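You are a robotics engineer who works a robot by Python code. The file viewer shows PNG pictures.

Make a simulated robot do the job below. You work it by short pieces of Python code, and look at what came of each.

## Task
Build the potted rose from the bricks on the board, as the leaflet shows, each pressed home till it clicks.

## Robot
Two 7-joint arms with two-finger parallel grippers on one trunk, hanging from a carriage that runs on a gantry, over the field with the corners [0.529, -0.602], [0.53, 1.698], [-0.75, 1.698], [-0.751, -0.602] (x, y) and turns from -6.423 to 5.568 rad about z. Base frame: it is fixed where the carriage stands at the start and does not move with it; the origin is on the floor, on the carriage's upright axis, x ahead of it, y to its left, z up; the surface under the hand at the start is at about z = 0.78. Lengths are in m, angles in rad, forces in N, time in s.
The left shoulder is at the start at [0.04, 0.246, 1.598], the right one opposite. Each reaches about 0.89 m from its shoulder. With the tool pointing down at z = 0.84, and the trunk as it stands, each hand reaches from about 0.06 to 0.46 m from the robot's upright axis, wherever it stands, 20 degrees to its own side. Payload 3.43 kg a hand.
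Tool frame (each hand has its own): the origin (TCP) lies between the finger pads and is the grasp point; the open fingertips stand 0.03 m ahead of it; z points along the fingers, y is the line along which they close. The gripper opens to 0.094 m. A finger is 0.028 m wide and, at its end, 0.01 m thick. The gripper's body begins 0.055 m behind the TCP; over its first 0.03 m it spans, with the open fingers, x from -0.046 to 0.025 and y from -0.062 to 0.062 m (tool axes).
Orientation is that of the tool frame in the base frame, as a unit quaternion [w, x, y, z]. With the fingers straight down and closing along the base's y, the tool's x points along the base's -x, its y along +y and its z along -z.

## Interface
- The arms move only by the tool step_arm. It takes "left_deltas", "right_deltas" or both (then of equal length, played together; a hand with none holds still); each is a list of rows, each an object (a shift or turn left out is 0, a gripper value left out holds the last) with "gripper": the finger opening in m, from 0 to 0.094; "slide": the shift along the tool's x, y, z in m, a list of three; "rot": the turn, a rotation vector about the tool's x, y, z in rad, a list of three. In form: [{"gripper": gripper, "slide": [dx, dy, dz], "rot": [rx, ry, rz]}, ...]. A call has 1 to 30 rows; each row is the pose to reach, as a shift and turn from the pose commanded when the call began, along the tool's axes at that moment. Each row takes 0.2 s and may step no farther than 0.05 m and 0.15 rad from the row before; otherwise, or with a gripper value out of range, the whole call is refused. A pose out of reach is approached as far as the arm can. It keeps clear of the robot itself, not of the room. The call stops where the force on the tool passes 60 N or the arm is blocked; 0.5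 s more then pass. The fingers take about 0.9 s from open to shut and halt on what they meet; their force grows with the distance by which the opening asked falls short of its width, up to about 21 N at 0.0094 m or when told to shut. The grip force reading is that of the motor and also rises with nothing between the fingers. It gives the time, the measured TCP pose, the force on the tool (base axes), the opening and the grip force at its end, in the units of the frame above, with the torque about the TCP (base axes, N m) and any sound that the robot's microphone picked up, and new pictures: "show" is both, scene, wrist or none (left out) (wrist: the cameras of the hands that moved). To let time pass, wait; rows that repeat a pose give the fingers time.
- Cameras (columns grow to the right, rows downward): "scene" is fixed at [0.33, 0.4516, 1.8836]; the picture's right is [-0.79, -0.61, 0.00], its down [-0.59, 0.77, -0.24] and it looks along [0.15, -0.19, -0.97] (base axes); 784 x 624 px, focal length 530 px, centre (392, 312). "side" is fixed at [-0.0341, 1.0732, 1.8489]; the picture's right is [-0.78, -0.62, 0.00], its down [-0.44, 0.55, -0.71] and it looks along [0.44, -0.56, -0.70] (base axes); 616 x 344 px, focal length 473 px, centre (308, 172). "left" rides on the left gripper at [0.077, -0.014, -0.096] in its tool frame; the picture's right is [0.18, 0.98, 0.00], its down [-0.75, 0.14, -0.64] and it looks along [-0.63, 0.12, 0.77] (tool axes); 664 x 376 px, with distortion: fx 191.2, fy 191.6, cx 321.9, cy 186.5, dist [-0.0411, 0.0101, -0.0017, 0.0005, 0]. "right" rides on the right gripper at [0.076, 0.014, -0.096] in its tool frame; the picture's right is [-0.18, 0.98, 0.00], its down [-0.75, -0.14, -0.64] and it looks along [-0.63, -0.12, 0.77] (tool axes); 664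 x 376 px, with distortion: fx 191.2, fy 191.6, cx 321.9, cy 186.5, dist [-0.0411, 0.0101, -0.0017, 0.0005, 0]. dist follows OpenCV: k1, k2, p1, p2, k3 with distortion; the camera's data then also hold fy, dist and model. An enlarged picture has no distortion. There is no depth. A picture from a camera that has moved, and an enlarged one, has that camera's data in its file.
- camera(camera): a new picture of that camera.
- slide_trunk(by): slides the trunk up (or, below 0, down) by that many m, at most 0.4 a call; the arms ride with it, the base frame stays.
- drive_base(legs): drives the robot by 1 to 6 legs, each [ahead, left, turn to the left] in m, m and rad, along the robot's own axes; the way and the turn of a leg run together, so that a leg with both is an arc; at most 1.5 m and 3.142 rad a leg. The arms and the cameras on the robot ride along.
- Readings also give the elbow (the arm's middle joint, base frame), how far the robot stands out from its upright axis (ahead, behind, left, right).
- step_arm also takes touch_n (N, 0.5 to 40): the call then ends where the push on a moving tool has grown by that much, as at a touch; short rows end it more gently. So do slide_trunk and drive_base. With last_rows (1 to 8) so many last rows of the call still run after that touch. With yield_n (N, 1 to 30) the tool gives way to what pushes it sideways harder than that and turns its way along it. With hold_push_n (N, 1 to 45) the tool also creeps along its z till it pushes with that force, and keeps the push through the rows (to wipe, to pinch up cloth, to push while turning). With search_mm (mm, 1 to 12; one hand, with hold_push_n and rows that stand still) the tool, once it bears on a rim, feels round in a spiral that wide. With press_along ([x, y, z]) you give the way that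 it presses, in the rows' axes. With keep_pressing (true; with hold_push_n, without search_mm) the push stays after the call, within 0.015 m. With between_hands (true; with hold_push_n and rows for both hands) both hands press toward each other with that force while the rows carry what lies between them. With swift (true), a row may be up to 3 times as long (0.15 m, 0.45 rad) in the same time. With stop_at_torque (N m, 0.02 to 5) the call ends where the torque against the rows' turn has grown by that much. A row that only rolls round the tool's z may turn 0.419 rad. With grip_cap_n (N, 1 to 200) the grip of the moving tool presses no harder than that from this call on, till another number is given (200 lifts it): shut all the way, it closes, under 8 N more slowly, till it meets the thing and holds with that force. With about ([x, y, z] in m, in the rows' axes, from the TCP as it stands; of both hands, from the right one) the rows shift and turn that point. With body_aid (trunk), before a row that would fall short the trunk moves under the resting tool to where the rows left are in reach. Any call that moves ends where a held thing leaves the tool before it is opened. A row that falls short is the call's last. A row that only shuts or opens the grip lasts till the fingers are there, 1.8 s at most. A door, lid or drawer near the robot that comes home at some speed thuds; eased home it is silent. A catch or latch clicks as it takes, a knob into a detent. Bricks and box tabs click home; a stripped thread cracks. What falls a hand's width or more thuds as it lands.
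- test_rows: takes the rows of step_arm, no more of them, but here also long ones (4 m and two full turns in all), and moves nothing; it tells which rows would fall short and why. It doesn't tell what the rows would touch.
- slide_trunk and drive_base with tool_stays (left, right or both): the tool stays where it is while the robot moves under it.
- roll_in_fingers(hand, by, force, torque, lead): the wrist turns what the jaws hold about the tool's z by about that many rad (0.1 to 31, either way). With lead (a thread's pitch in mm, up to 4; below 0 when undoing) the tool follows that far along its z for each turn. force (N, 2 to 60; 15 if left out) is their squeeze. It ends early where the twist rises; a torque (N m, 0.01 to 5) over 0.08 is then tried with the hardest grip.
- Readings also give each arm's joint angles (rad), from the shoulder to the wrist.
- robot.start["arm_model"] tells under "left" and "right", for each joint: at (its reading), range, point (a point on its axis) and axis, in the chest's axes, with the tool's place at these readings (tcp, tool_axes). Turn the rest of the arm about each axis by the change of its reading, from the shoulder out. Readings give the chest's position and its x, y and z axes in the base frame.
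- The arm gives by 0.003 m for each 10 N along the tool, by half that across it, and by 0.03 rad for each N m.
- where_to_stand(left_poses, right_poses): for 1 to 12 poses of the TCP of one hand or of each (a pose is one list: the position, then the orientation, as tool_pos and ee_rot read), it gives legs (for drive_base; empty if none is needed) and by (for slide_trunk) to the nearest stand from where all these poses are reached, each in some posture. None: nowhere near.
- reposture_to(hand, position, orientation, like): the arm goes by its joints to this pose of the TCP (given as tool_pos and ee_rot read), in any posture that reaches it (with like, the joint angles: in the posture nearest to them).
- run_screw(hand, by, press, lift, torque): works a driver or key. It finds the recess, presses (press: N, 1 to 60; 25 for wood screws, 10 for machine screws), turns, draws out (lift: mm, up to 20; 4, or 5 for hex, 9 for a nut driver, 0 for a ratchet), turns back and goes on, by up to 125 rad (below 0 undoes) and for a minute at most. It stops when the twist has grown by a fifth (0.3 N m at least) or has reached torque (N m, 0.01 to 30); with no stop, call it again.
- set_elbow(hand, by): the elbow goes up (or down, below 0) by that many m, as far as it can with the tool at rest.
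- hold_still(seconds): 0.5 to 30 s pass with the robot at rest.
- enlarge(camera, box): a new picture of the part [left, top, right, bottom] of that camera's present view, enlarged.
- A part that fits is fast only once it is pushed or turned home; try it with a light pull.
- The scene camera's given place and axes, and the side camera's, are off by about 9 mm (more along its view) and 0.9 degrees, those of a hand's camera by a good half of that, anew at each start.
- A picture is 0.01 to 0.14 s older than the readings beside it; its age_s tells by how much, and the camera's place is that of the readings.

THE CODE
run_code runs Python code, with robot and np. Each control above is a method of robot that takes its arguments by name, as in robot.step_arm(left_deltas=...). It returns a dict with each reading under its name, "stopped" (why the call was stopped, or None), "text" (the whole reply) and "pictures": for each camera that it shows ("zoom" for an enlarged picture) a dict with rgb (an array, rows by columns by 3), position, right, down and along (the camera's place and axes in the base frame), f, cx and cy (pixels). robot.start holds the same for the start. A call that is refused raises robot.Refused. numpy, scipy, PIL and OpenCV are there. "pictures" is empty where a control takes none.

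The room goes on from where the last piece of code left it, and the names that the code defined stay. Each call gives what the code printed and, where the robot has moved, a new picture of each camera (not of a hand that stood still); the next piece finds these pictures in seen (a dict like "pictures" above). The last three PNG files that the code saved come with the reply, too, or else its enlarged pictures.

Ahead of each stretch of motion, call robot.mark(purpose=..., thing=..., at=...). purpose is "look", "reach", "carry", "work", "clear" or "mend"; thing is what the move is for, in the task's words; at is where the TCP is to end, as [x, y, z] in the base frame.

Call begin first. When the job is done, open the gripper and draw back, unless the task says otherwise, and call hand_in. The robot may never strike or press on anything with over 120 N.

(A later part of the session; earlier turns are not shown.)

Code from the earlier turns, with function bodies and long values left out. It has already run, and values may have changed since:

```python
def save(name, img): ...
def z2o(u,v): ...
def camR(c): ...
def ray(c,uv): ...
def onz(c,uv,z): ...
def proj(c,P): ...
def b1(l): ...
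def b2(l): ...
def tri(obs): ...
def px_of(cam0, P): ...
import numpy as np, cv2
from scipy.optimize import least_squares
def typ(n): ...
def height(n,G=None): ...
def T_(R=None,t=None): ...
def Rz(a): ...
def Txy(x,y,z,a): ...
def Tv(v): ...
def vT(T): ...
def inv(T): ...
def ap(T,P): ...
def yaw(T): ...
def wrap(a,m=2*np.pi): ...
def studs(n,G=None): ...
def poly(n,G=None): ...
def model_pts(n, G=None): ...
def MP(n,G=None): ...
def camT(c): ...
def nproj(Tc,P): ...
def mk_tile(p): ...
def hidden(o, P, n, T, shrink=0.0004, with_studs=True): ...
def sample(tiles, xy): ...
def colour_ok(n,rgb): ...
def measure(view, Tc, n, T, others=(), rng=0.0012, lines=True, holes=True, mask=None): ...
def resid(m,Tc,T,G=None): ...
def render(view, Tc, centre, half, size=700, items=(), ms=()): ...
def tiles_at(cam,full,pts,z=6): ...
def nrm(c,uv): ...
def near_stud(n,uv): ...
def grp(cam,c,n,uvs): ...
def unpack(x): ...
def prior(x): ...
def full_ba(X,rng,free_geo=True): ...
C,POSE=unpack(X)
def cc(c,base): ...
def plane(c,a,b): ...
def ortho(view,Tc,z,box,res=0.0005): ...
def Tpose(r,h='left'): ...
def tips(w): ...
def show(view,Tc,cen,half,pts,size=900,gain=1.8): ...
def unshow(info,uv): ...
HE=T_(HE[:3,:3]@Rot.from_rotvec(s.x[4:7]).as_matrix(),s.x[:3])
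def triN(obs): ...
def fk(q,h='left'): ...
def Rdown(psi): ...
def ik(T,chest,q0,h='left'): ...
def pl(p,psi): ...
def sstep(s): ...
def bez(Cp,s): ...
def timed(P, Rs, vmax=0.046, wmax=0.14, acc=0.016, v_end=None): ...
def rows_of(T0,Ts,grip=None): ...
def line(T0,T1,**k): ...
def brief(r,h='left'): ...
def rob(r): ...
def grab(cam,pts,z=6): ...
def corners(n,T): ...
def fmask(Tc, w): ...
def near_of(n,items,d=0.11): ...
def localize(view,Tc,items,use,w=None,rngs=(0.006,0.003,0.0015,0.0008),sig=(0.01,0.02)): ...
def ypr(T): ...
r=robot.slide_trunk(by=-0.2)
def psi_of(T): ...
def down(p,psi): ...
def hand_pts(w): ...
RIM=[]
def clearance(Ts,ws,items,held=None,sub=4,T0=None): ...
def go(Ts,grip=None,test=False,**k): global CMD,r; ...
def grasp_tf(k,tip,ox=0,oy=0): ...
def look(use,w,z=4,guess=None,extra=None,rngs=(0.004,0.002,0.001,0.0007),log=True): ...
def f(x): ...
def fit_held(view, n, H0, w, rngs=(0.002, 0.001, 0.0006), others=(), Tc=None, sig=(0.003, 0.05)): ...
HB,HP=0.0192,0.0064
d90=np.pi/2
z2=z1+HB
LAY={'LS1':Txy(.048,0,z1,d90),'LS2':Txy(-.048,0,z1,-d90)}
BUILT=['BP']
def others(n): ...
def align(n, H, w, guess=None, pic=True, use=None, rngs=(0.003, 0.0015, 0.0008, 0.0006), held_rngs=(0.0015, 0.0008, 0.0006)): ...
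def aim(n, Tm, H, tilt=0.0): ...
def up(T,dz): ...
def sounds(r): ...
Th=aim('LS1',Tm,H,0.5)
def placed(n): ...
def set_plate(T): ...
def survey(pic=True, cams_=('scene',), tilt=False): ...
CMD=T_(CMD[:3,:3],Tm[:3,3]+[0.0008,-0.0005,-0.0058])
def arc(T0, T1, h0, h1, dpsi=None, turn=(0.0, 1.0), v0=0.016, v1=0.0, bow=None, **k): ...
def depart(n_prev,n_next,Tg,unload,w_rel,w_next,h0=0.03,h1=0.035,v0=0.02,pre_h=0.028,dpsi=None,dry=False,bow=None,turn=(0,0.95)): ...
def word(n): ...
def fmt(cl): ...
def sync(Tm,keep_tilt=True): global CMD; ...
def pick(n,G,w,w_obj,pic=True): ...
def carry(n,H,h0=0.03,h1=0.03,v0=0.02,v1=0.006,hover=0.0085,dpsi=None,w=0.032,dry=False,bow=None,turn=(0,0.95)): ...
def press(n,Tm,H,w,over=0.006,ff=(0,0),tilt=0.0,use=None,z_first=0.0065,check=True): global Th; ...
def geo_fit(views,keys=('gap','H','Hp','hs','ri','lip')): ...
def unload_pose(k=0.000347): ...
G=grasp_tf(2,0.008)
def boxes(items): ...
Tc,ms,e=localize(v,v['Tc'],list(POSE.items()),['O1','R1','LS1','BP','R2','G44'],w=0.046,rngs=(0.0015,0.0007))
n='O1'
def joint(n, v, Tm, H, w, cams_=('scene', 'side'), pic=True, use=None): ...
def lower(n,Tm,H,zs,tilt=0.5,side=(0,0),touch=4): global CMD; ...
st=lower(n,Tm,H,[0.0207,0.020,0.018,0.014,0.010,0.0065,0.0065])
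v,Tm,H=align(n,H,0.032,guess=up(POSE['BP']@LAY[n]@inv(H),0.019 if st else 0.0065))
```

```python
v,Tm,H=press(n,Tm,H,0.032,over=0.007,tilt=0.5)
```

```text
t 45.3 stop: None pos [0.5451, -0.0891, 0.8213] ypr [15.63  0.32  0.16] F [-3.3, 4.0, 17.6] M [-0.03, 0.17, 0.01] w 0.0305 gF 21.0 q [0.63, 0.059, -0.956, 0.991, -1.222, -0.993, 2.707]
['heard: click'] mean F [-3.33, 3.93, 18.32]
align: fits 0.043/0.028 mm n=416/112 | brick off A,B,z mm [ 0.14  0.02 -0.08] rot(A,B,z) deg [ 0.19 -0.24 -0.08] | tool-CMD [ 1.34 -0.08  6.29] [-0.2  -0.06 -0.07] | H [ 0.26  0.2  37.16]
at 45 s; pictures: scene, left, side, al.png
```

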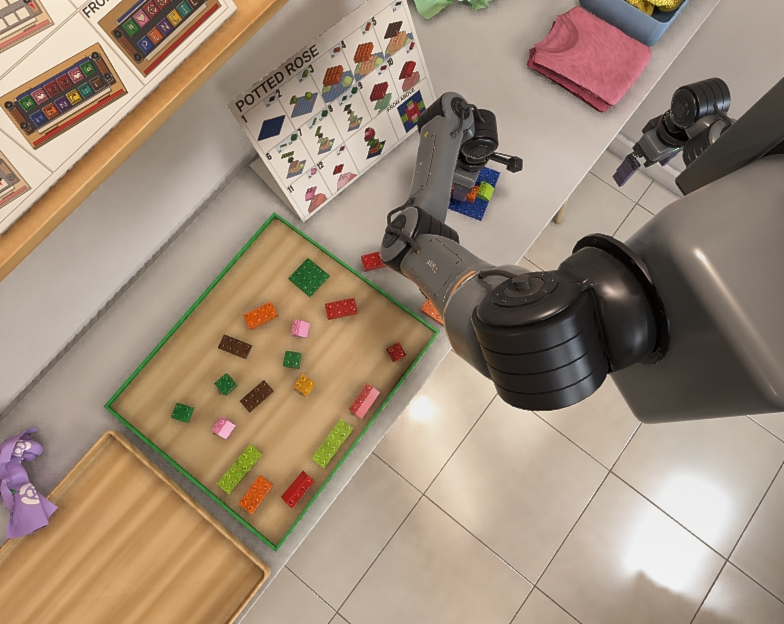

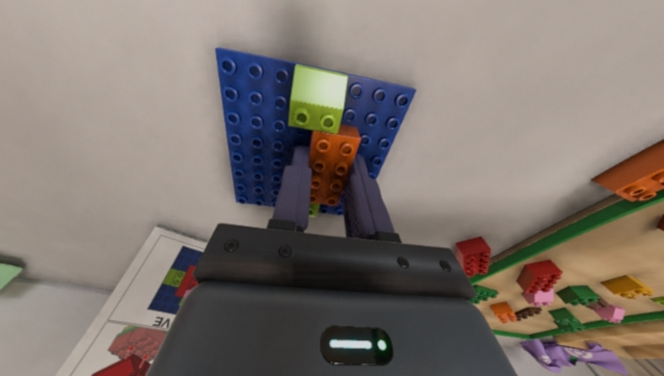

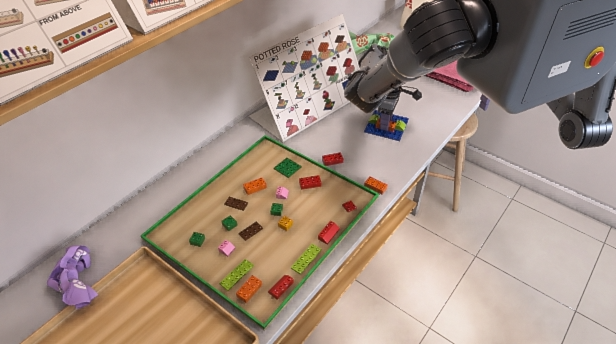

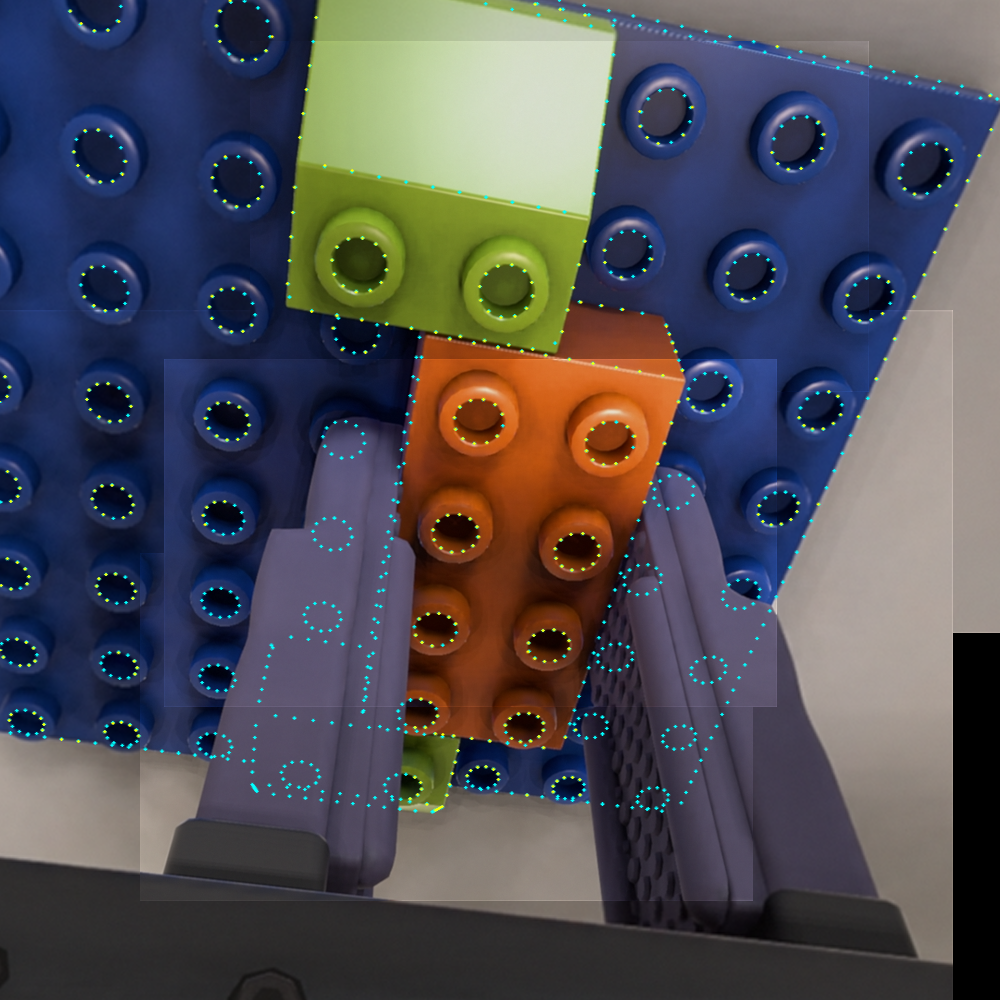

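```python
placed('O1')
G=grasp_tf(1,0.0072,oy=0.0158); n='O2'; Tg=POSE[n]@G; print(ypr(Tg),unload_pose()[:3,3]-Th[:3,3])
Tp=POSE['BP']@LAY[n]@G; print('at the place',fmt(clearance([Tp],[0.064],others(n),T0=up(Tp,0.03))))
depart('O1',n,Tg,unload_pose(),0.044,0.078)
survey()
v,Tm,ms=look(['O2','R1','RP','R2','BP','O1','RS1'],0.078,z=3,rngs=(0.005,0.003,0.0015,0.0007))
save('t.png',render(v,v['Tc'],POSE[n][:3,3],0.09,800,list(POSE.items()),ms))
```

```text
[-86.80131776   0.           0.        ] [ 0.          0.         -0.00064296]
at the place LS2:1.9@1 LS1:1.9@1 BP:2.8@1 O1:17.9@1
17 rows; top z 0.871 turn -102 BP:4.8@1 O1:4.9@2 O2:15.5@17 LS2:16.7@2 | at grasp rim0:33.0@1 rim3:36.5@1 RP:100.5@1 rim1:357.1@1
t 46.2 stop: None pos [0.544, -0.0901, 0.8213] ypr [15.63  0.32  0.16] F [-1.0, -0.4, -0.4] M [-0.02, 0.02, -0.03] w 0.0444 gF 0.1 q [0.611, 0.058, -0.923, 0.998, -1.22, -1.023, 2.681]
[]
t 50.1 stop: None pos [0.4217, 0.1536, 0.842] ypr [-8.676e+01  8.000e-02 -8.000e-02] F [-0.1, 0.4, -0.8] M [-0.01, 0.0, 0.03] w 0.0776 gF 0.1 q [0.824, 0.771, -1.794, 2.002, -1.035, -0.78, 1.562]
[]
survey: fit 0.066 n=838; plate moved mm [-0.9  0.5] deg 0.15 now [ 0.5472 -0.1006] 15.87
look: med 0.052 mm, 2 bricks tool [0.4214 0.1587 0.8459] [-86.9    0.24  -0.28] minus CMD mm [1.15 0.77 0.05] yaw -0.10 minus read [-0.3  5.1  3.9]
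at 50 s; pictures: scene, left, side, sv.png, t.png
```

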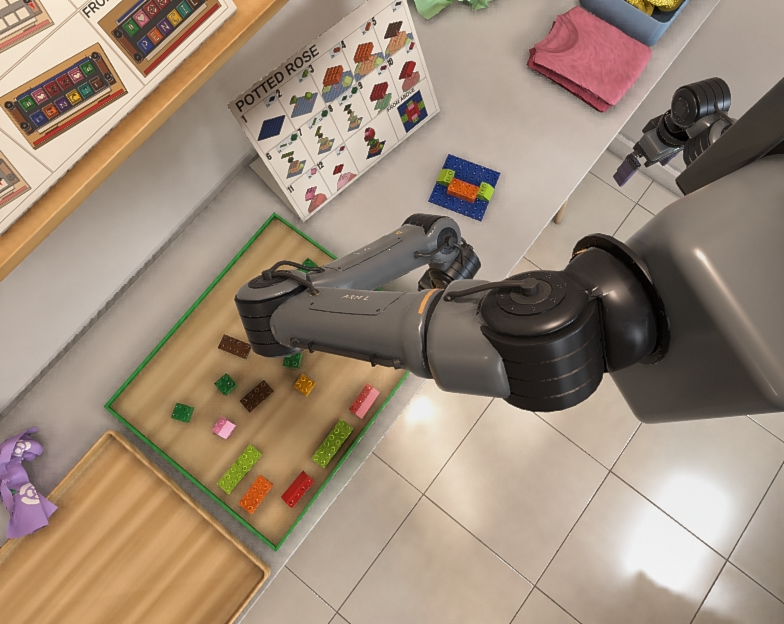

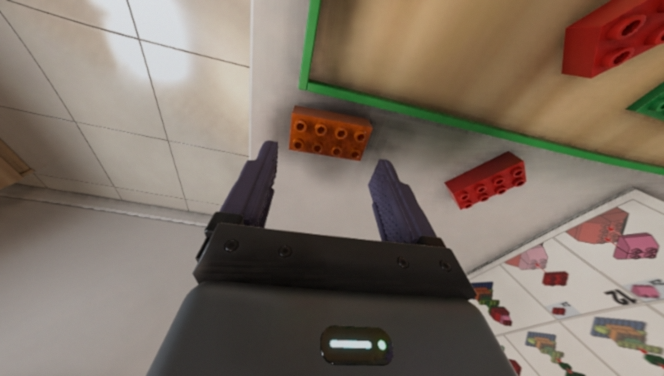

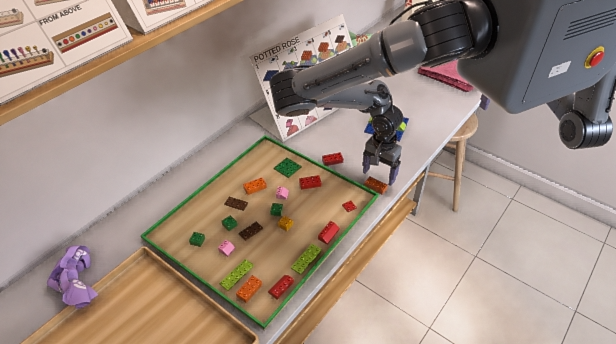

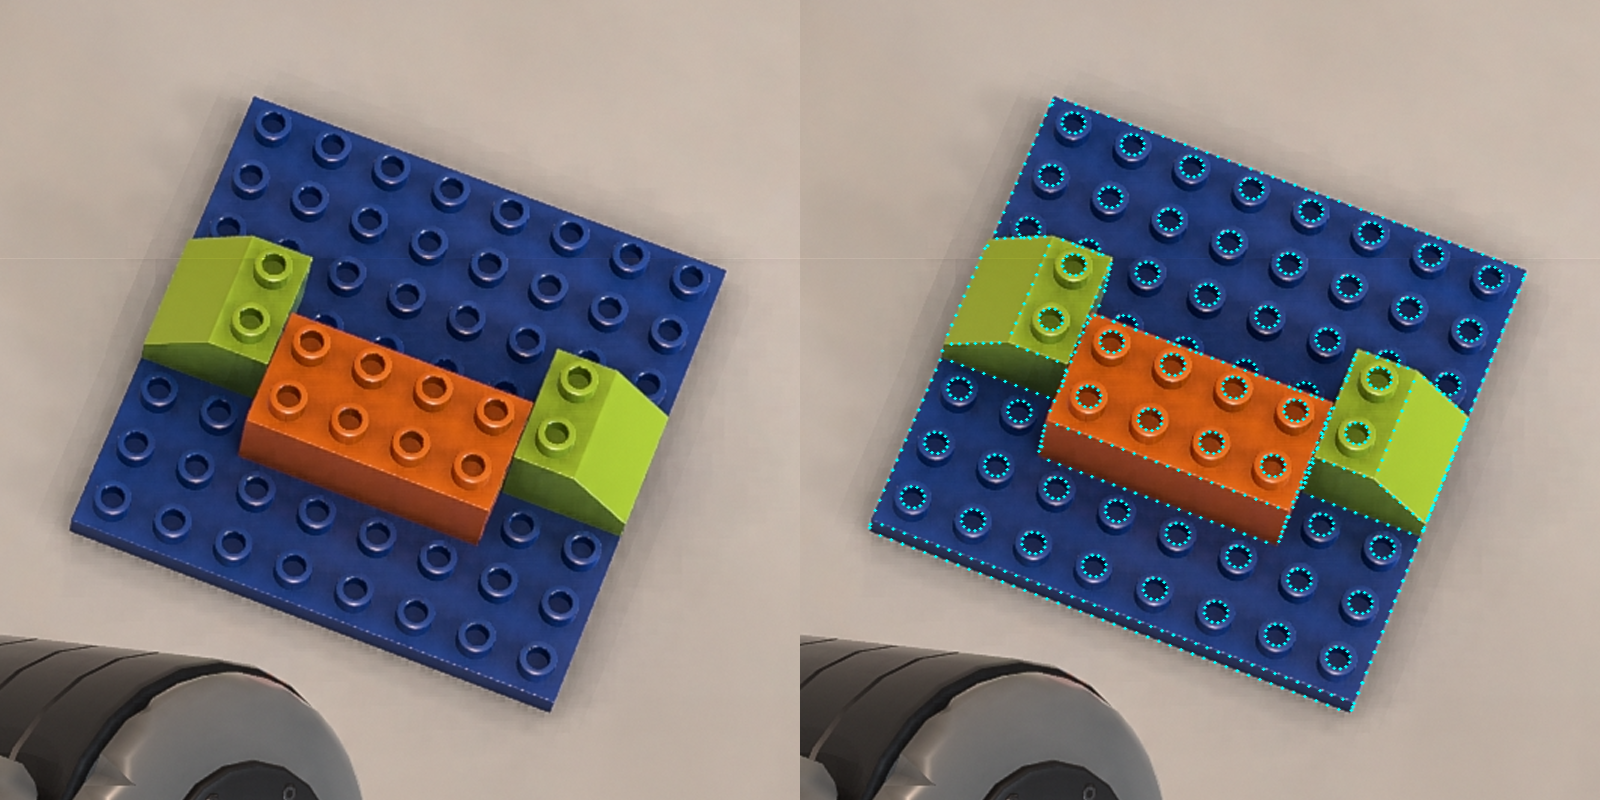

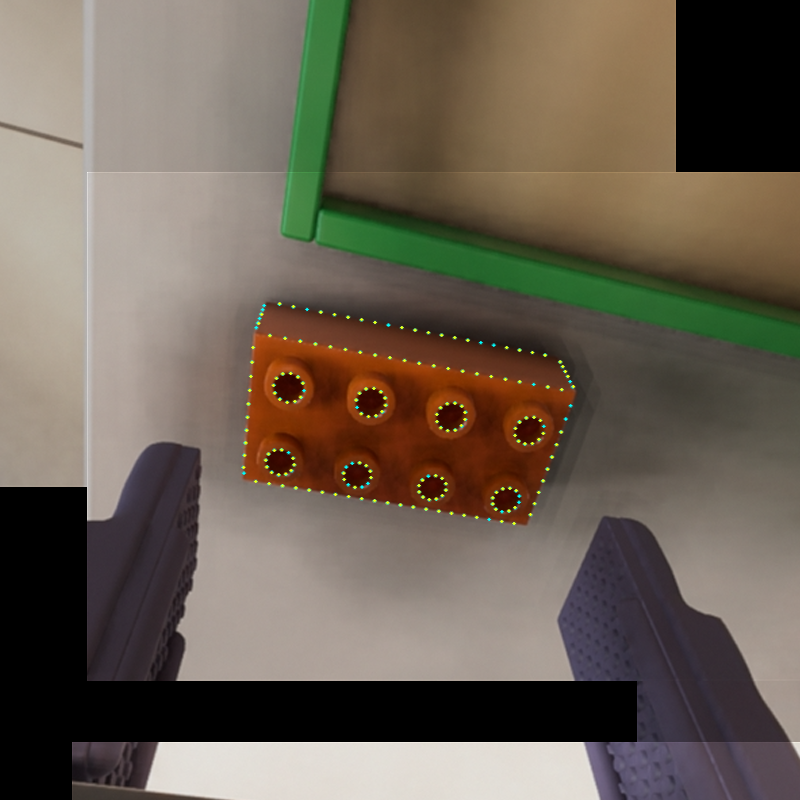

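```python
def corners(n,T):
    V=poly(n)[0]; return np.r_[ap(T,V*1.12),ap(T,studs(n)),ap(T,V*[0,1.12,1]),ap(T,V*[1.12,0,1])]
def carry(n,H,h0=0.03,h1=0.03,v0=0.02,v1=0.006,hover=0.0085,dpsi=None,w=0.032,dry=False,bow=None,turn=(0,0.95),side=(0,0)):
    Tp=POSE['BP']@LAY[n]@inv(H); Tp=down(Tp[:3,3],psi_of(Tp)); 
    Tp[:3,3]+=(POSE['BP']@LAY[n])[:3,3]-(Tp@H)[:3,3]; hv=T_(t=POSE['BP'][:3,:3]@np.r_[side,hover])@Tp
    Ts=arc(CMD,hv,h0,h1,dpsi=dpsi,turn=turn,v0=v0,v1=v1,bow=bow,v_end=0.012)
    cl=clearance(Ts,w,others(n),held=(n,H),T0=CMD); print(len(Ts),'rows; top z %.3f'%max(T[2,3] for T in Ts),'turn %.0f'%np.degrees(dpsi if dpsi is not None else wrap(psi_of(hv)-psi_of(CMD))),fmt(cl))
    t=robot.test_rows(left_deltas=rows_of(CMD,Ts+[up(Tp,-0.008)]))['text']
    if dry: print(t); return Ts
    if 'every row is in reach' not in t: raise RuntimeError(t)
    if cl[0][1]<1: raise RuntimeError('too close')
    robot.mark(purpose="carry",thing=word(n),at=Tp[:3,3].tolist())
    go(Ts+[Ts[-1]]); print(sounds(r))
sync(Tm)
H=pick(n,G,0.078,0.064)
carry(n,H,hover=0.023,w=0.064,h1=0.02,v1=0.008,side=(0,-0.001))
v,Tm,H=align(n,H,0.064,rngs=(0.005,0.0025,0.0012,0.0008,0.0006))
```

```text
down rim0:32.8@2 rim3:36.0@2 RP:100.5@3 rim1:356.9@2
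t 52.4 stop: None pos [0.4216, 0.1542, 0.8151] ypr [-8.676e+01  8.000e-02 -8.000e-02] F [0.6, 0.4, -0.5] M [-0.06, -0.06, -0.03] w 0.0628 gF 20.9 q [0.782, 0.75, -1.812, 1.916, -0.934, -0.778, 1.464]
[] [0.01, 0.12, 0.21]
held fit 0.020 n=173 shift [-0.88  0.15 -0.28] deg [-0.47 -0.17 -0.21]
11 rows; top z 0.867 turn 12 LS1:3.3@11 LS2:3.3@11 O1:3.7@11 rim0:16.6@1
t 54.9 stop: None pos [0.5583, -0.1349, 0.8439] ypr [-7.447e+01  2.500e-01 -5.000e-02] F [0.5, -0.5, 1.1] M [0.02, -0.01, -0.01] w 0.0627 gF 20.4 q [1.012, -0.052, -1.602, 0.827, -1.176, -0.4, 1.517]
[]
align: fits 0.048/0.025 mm n=452/171 | brick off A,B,z mm [ 1.45 -0.5  23.5 ] rot(A,B,z) deg [ 0.06  0.24 -0.34] | tool-CMD [1.57 0.69 0.31] [-0.1   0.27 -0.31] | H [15.    0.06 36.8 ]
at 55 s; pictures: scene, left, side, held.png, al.png
```

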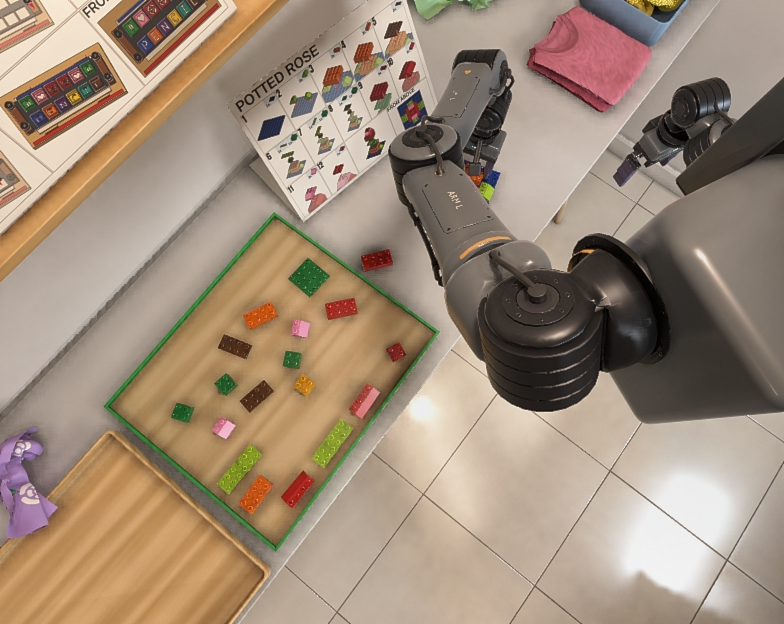

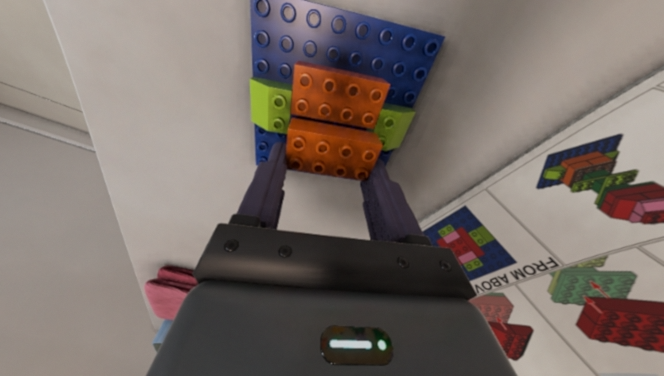

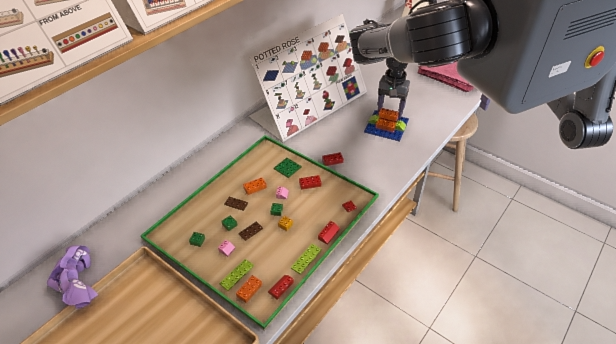

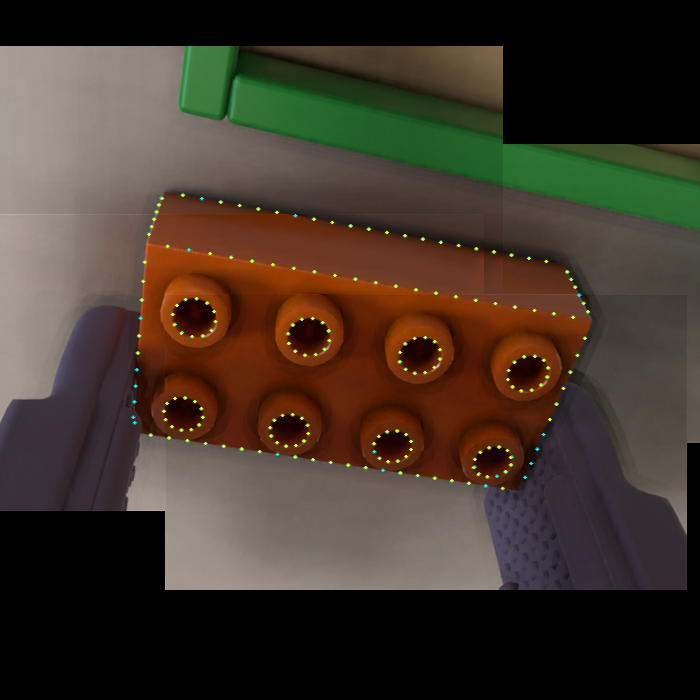

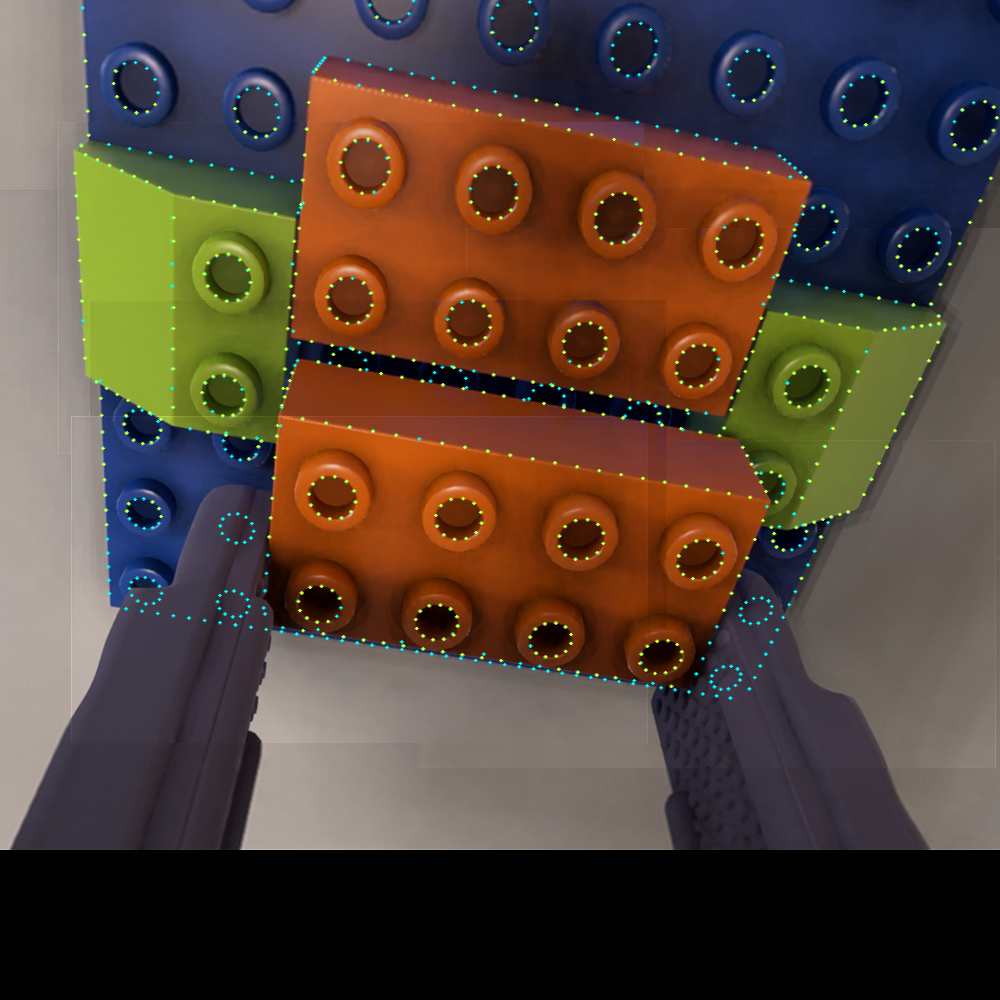

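```python
def lower(n,Tm,H,zs,tilt=0.5,side=(0,0),touch=4,side_end=0.3):
    global CMD
    Th=aim(n,Tm,H,tilt); off=POSE['BP'][:3,:3]@np.r_[side,0]
    Ts=[T_(t=off*(1 if z>0.0075 else side_end)+[0,0,z])@Th for z in zs]
    robot.mark(purpose="carry",thing=word(n),at=Th[:3,3].tolist())
    go(Ts,touch_n=touch); print(sounds(r))
    return r['stopped']
st=lower(n,Tm,H,[0.022,0.0205,0.018,0.014,0.010,0.0065,0.0065],side=(0,-0.001),side_end=0.5)
v,Tm,H=align(n,H,0.064,guess=up(POSE['BP']@LAY[n]@inv(H),0.019 if st else 0.0065))
```

```text
t 56.7 stop: None pos [0.5547, -0.1356, 0.8268] ypr [-7.39e+01  9.00e-02 -7.00e-02] F [-1.4, 0.4, 0.2] M [0.03, -0.02, -0.01] w 0.0627 gF 20.9 q [0.986, -0.08, -1.618, 0.761, -1.133, -0.391, 1.484]
[]
align: fits 0.044/0.035 mm n=545/157 | brick off A,B,z mm [-0.28 -0.23  5.44] rot(A,B,z) deg [-0.37 -0.01  0.21] | tool-CMD [ 1.18  1.14 -0.61] [ 0.04  0.18 -0.38] | H [14.8   0.13 36.91]
at 57 s; pictures: scene, left, side, al.png
```

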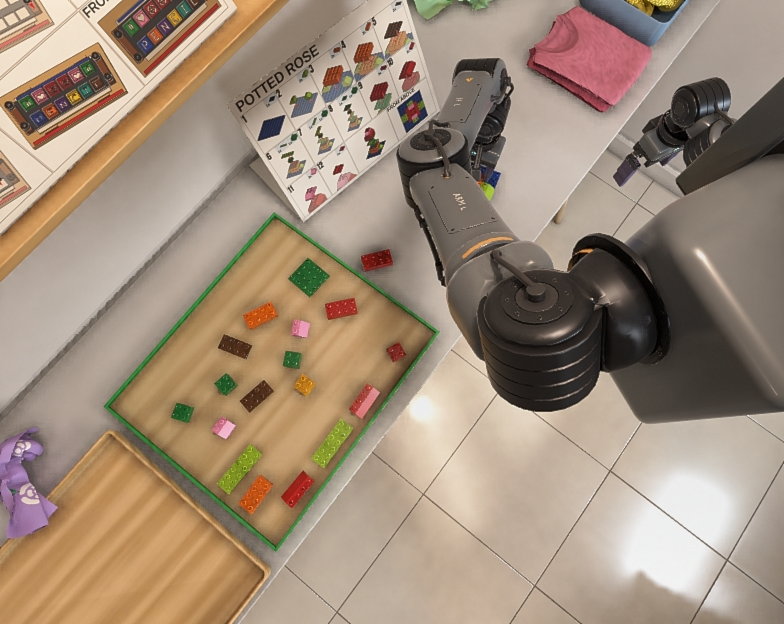

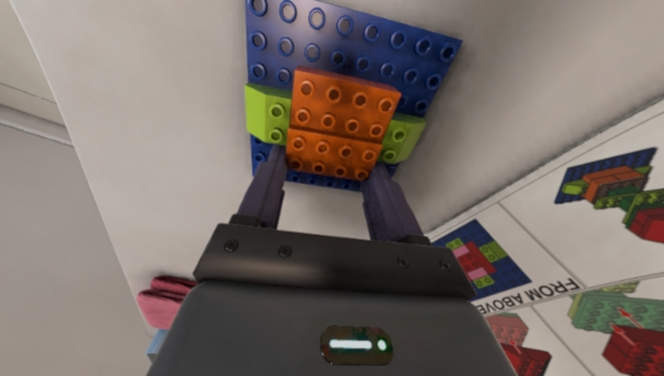

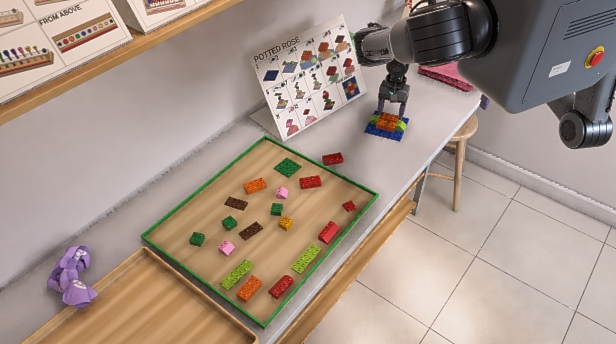

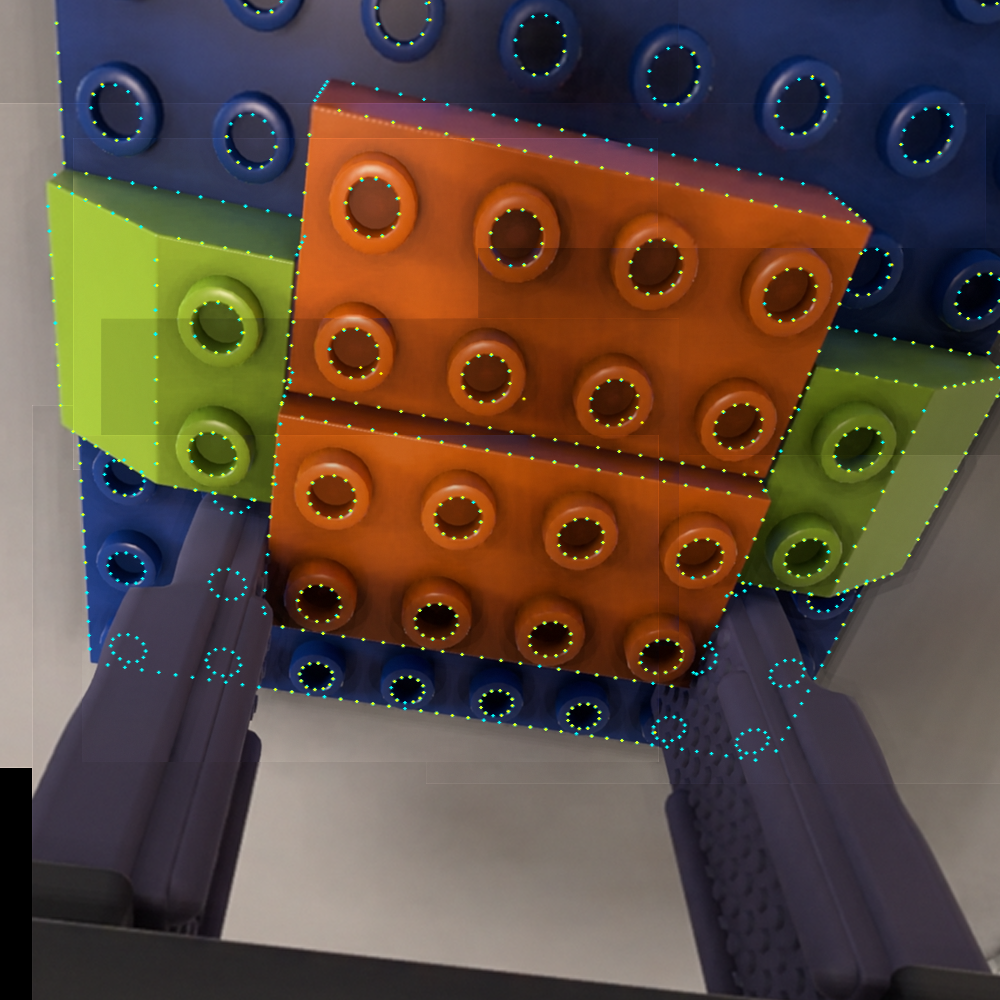

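```python
v,Tm,H=press(n,Tm,H,0.064,over=0.006,tilt=0.5,ff=(-0.0006,0.0009))
```

```text
t 58.5 stop: None pos [0.5558, -0.1353, 0.8229] ypr [-73.99   0.6   -0.16] F [-0.4, 2.4, 16.3] M [0.3, 0.16, 0.11] w 0.0627 gF 21.1 q [0.979, -0.101, -1.621, 0.714, -1.126, -0.382, 1.461]
['heard: click'] mean F [-2.34, 2.66, 16.64]
align: fits 0.043/0.037 mm n=544/139 | brick off A,B,z mm [ 0.05 -0.14  0.04] rot(A,B,z) deg [ 0.14 -0.04  0.  ] | tool-CMD [ 1.86 -0.05  5.4 ] [ 0.01  0.44 -0.39] | H [14.79  0.18 36.95]
at 59 s; pictures: scene, left, side, al.png
```

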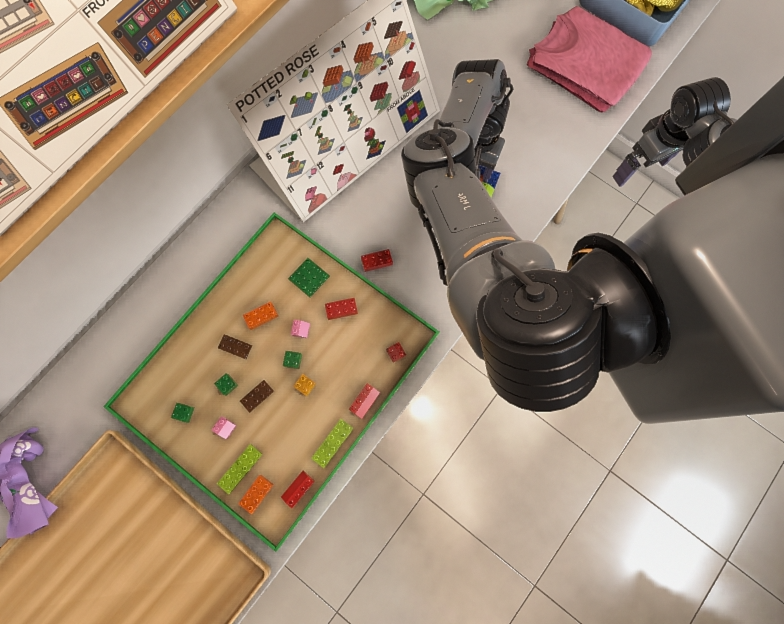

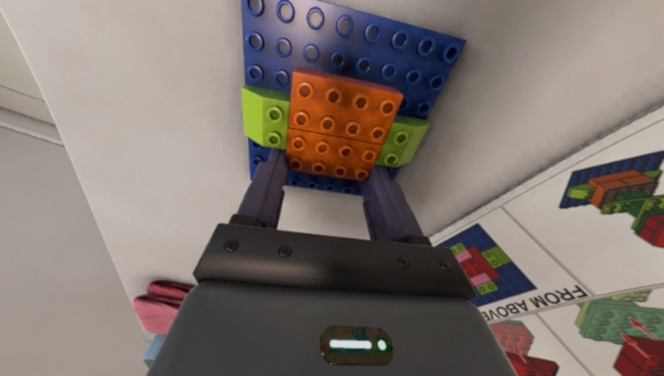

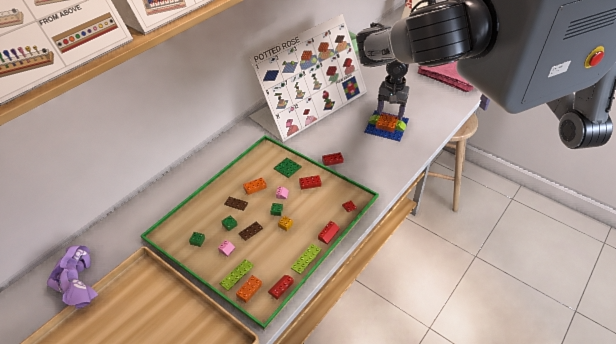

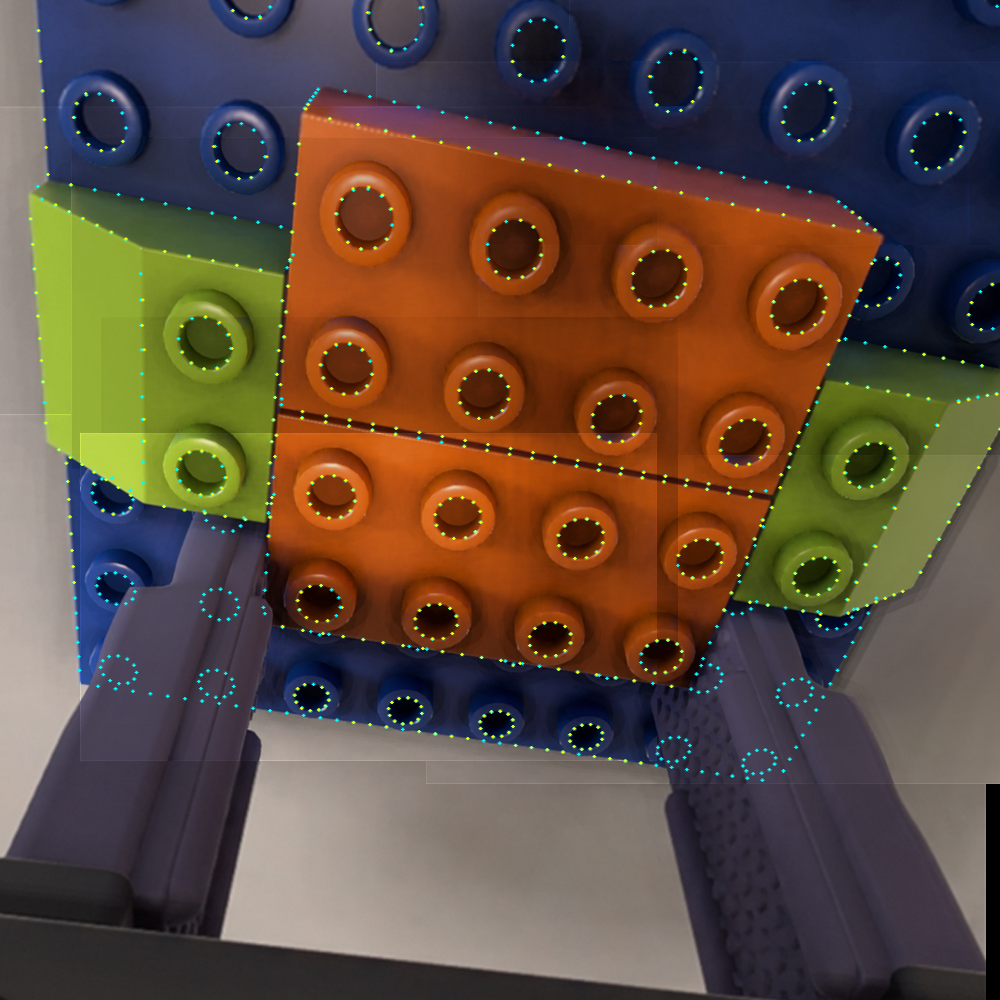

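```python
def depart(n_prev,n_next,Tg,unload,w_rel,w_next,h0=0.03,h1=0.035,v0=0.02,pre_h=0.028,dpsi=None,dry=False,bow=None,turn=(0,0.95),shift=(0,0),v1=0.0):
    pre=up(Tg,pre_h); st=T_(t=POSE['BP'][:3,:3]@np.r_[shift,0])@unload
    Ts=arc(st,pre,h0,h1,dpsi=dpsi,v0=v0,v1=v1,bow=bow,turn=turn)
    k=next(i for i,T in enumerate(Ts) if T[2,3]-unload[2,3]>v0+0.004 or i>len(Ts)/3)
    ws=[w_rel if i<=k else w_next for i in range(len(Ts))]
    if abs(w_rel-w_next)<0.004: ws=[w_next]*len(Ts); w_rel=w_next
    cl=clearance(Ts,ws,list(POSE.items()),T0=st); cl2=clearance([Tg],[w_next],others(n_next),T0=pre)
    print(len(Ts),'rows; top z %.3f'%max(T[2,3] for T in Ts),'turn %.0f'%np.degrees(dpsi if dpsi is not None else wrap(psi_of(pre)-psi_of(unload))),fmt(cl),'| at grasp',fmt(cl2))
    t=robot.test_rows(left_deltas=rows_of(CMD,Ts+[Tg]))['text']
    if dry: print(t); return Ts
    if 'every row is in reach' not in t: raise RuntimeError(t)
    if cl[0][1]<1 or cl2[0][1]<1: raise RuntimeError('too close')
    robot.mark(purpose="clear",thing=word(n_prev),at=unload[:3,3].tolist())
    go([unload,unload],grip=[None,w_rel]); print(sounds(r))
    robot.mark(purpose="reach",thing=word(n_next),at=Tg[:3,3].tolist())
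    go(Ts,grip=ws); print(sounds(r),'elbow',r['left_elbow'])
def loose_near(n,d=0.2): return [m for m in POSE if m not in BUILT and np.linalg.norm(POSE[m][:2,3]-POSE[n][:2,3])<d]
def prelook(n,w,d=0.2):
    v,Tm,ms=look(loose_near(n,d),w,z=3,rngs=(0.006,0.003,0.0015,0.0007))
    save('t.png',render(v,v['Tc'],POSE[n][:3,3],0.09,600,list(POSE.items()),ms)); return v,Tm
placed('O2')
LAY['O3']=Txy(0.016,0,z2,-d90); LAY['O4']=Txy(-0.016,0,z2,d90)
n='O3'; G=grasp_tf(0,0.008); Tg=POSE[n]@G; Tp=POSE['BP']@LAY[n]@G; print(ypr(Tg),ypr(Tp),fmt(clearance([Tp],[0.032],others(n),T0=up(Tp,0.03))))
depart('O2',n,Tg,unload_pose(),0.076,0.046,shift=(0,-0.002))
survey()
v,Tm=prelook(n,0.046)
```

```text
[-113.69914824    0.            0.        ] [-74.13049905   0.           0.        ] O1:3.6@1 O2:3.6@1 LS1:3.6@1 BP:22.8@1
16 rows; top z 0.876 turn -39 LS2:2.9@2 LS1:3.2@2 O2:4.7@1 BP:5.0@1 | at grasp BR1:31.6@1 P1:36.4@1 G1:52.9@1 G44:72.0@1
t 59.4 stop: None pos [0.5556, -0.135, 0.823] ypr [-7.399e+01  9.000e-02 -7.000e-02] F [0.3, 0.0, -0.3] M [0.01, 0.02, 0.02] w 0.0767 gF 0.0 q [0.979, -0.091, -1.62, 0.735, -1.119, -0.389, 1.466]
[]
t 63.0 stop: None pos [0.7024, 0.4071, 0.8505] ypr [-1.1383e+02 -3.5000e-01 -9.0000e-02] F [-0.2, 0.4, 0.1] M [0.01, -0.03, 0.02] w 0.0457 gF 0.1 q [0.991, 1.194, -1.738, 1.356, -0.834, -0.056, 0.18]
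[] elbow [0.52, 0.5126, 1.3106]
survey: fit 0.068 n=892; plate moved mm [-0.49  0.37] deg 0.23 now [ 0.5467 -0.1002] 16.10
look: med 0.056 mm, 6 bricks tool [0.7023 0.4117 0.8538] [-113.79   -0.35   -0.18] minus CMD mm [-0.52  1.84 -0.8 ] yaw -0.09 minus read [-0.1  4.6  3.3]
at 63 s; pictures: scene, left, side, sv.png, t.png
```

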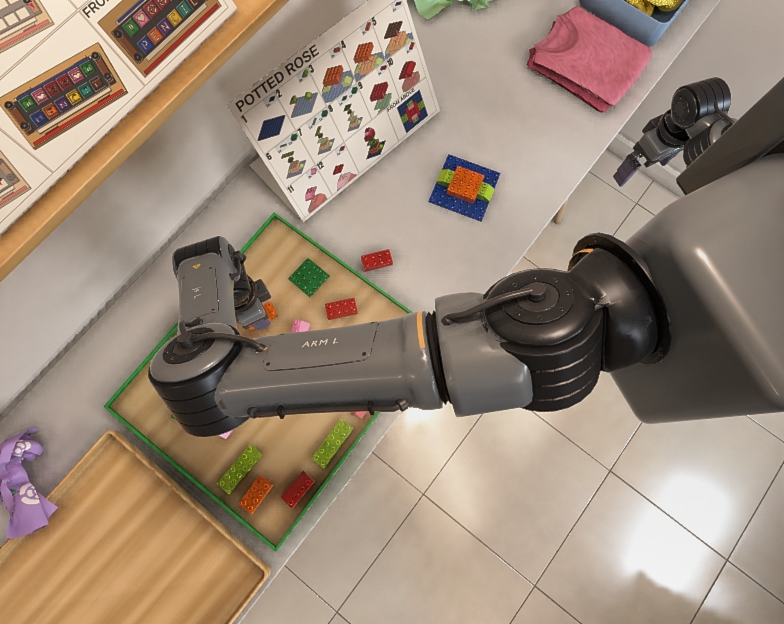

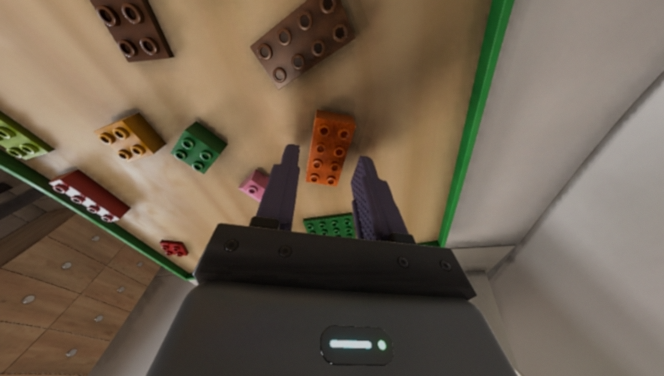

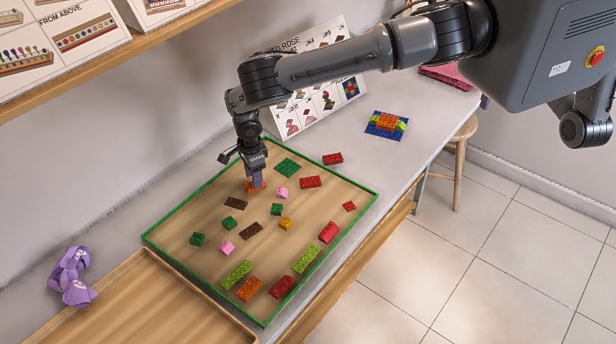

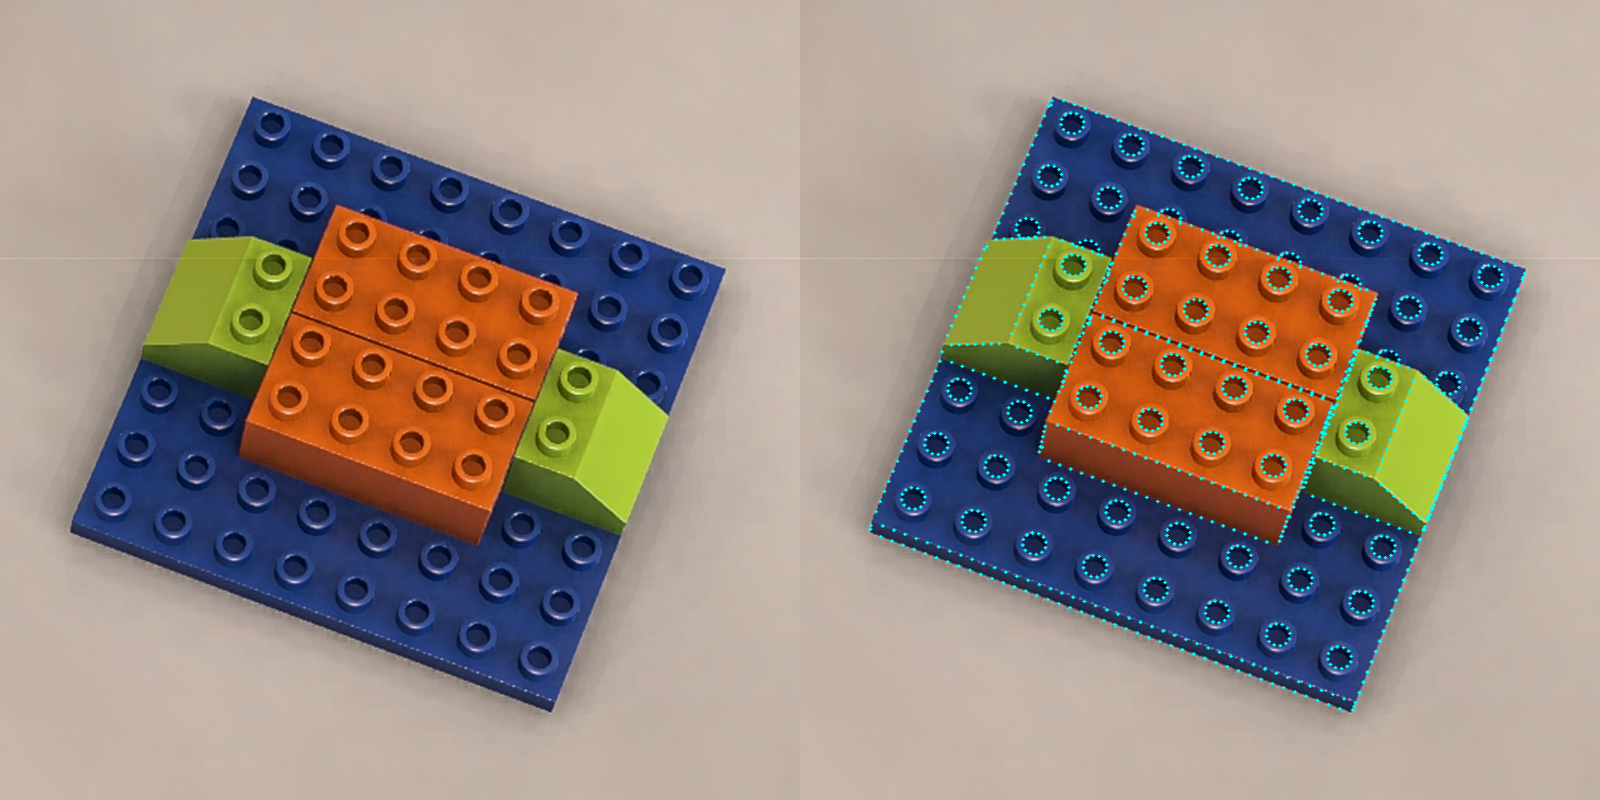

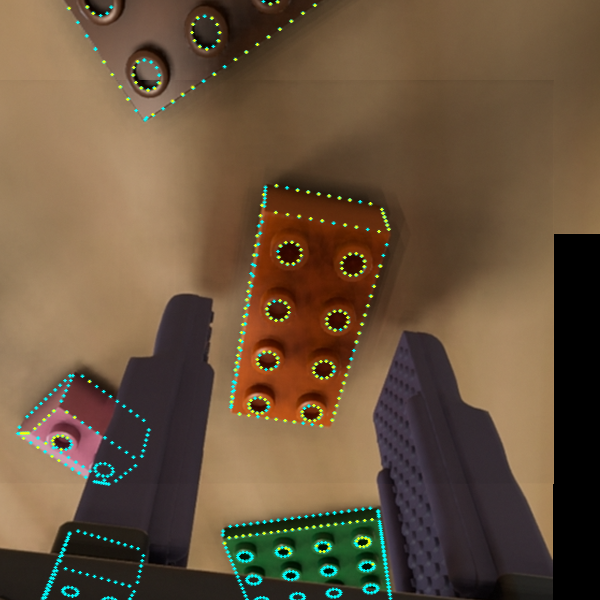

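```python
sync(Tm)
H=pick(n,G,0.046,0.032,pic=False)
carry(n,H,w=0.032,v0=0.025,h0=0.035,h1=0.03,v1=0.008)
v,Tm,H=align(n,H,0.032,rngs=(0.005,0.0025,0.0012,0.0008,0.0006))
```

```text
down BR1:31.6@4 P1:36.4@4 G1:52.9@4 G44:72.0@4
t 65.0 stop: None pos [0.703, 0.4048, 0.824] ypr [-1.1326e+02 -3.2000e-01  7.0000e-02] F [-0.1, -0.4, 0.5] M [0.0, 0.03, 0.03] w 0.0302 gF 20.7 q [0.974, 1.131, -1.792, 1.279, -0.766, -0.03, 0.194]
[] [0.18, -0.11, -0.01]
held fit 0.032 n=124 shift [ 1.23  0.08 -0.21] deg [-0.07  0.14  0.08]
16 rows; top z 0.882 turn 40 O2:4.0@16 O1:4.1@16 LS1:5.3@16 BP:23.2@16
t 68.8 stop: None pos [0.5648, -0.1025, 0.8506] ypr [-7.349e+01 -7.000e-02 -9.000e-02] F [0.0, -0.4, 0.1] M [-0.01, 0.03, 0.03] w 0.0302 gF 21.8 q [1.025, 0.077, -1.618, 1.018, -1.189, -0.407, 1.597]
[]
align: fits 0.050/0.036 mm n=438/126 | brick off A,B,z mm [ 1.32 -1.48  8.3 ] rot(A,B,z) deg [0.1  0.34 0.34] | tool-CMD [ 1.86 -0.95 -0.13] [ 0.27 -0.04 -0.29] | H [ 1.22  0.07 37.86]
at 69 s; pictures: scene, left, side, al.png
```

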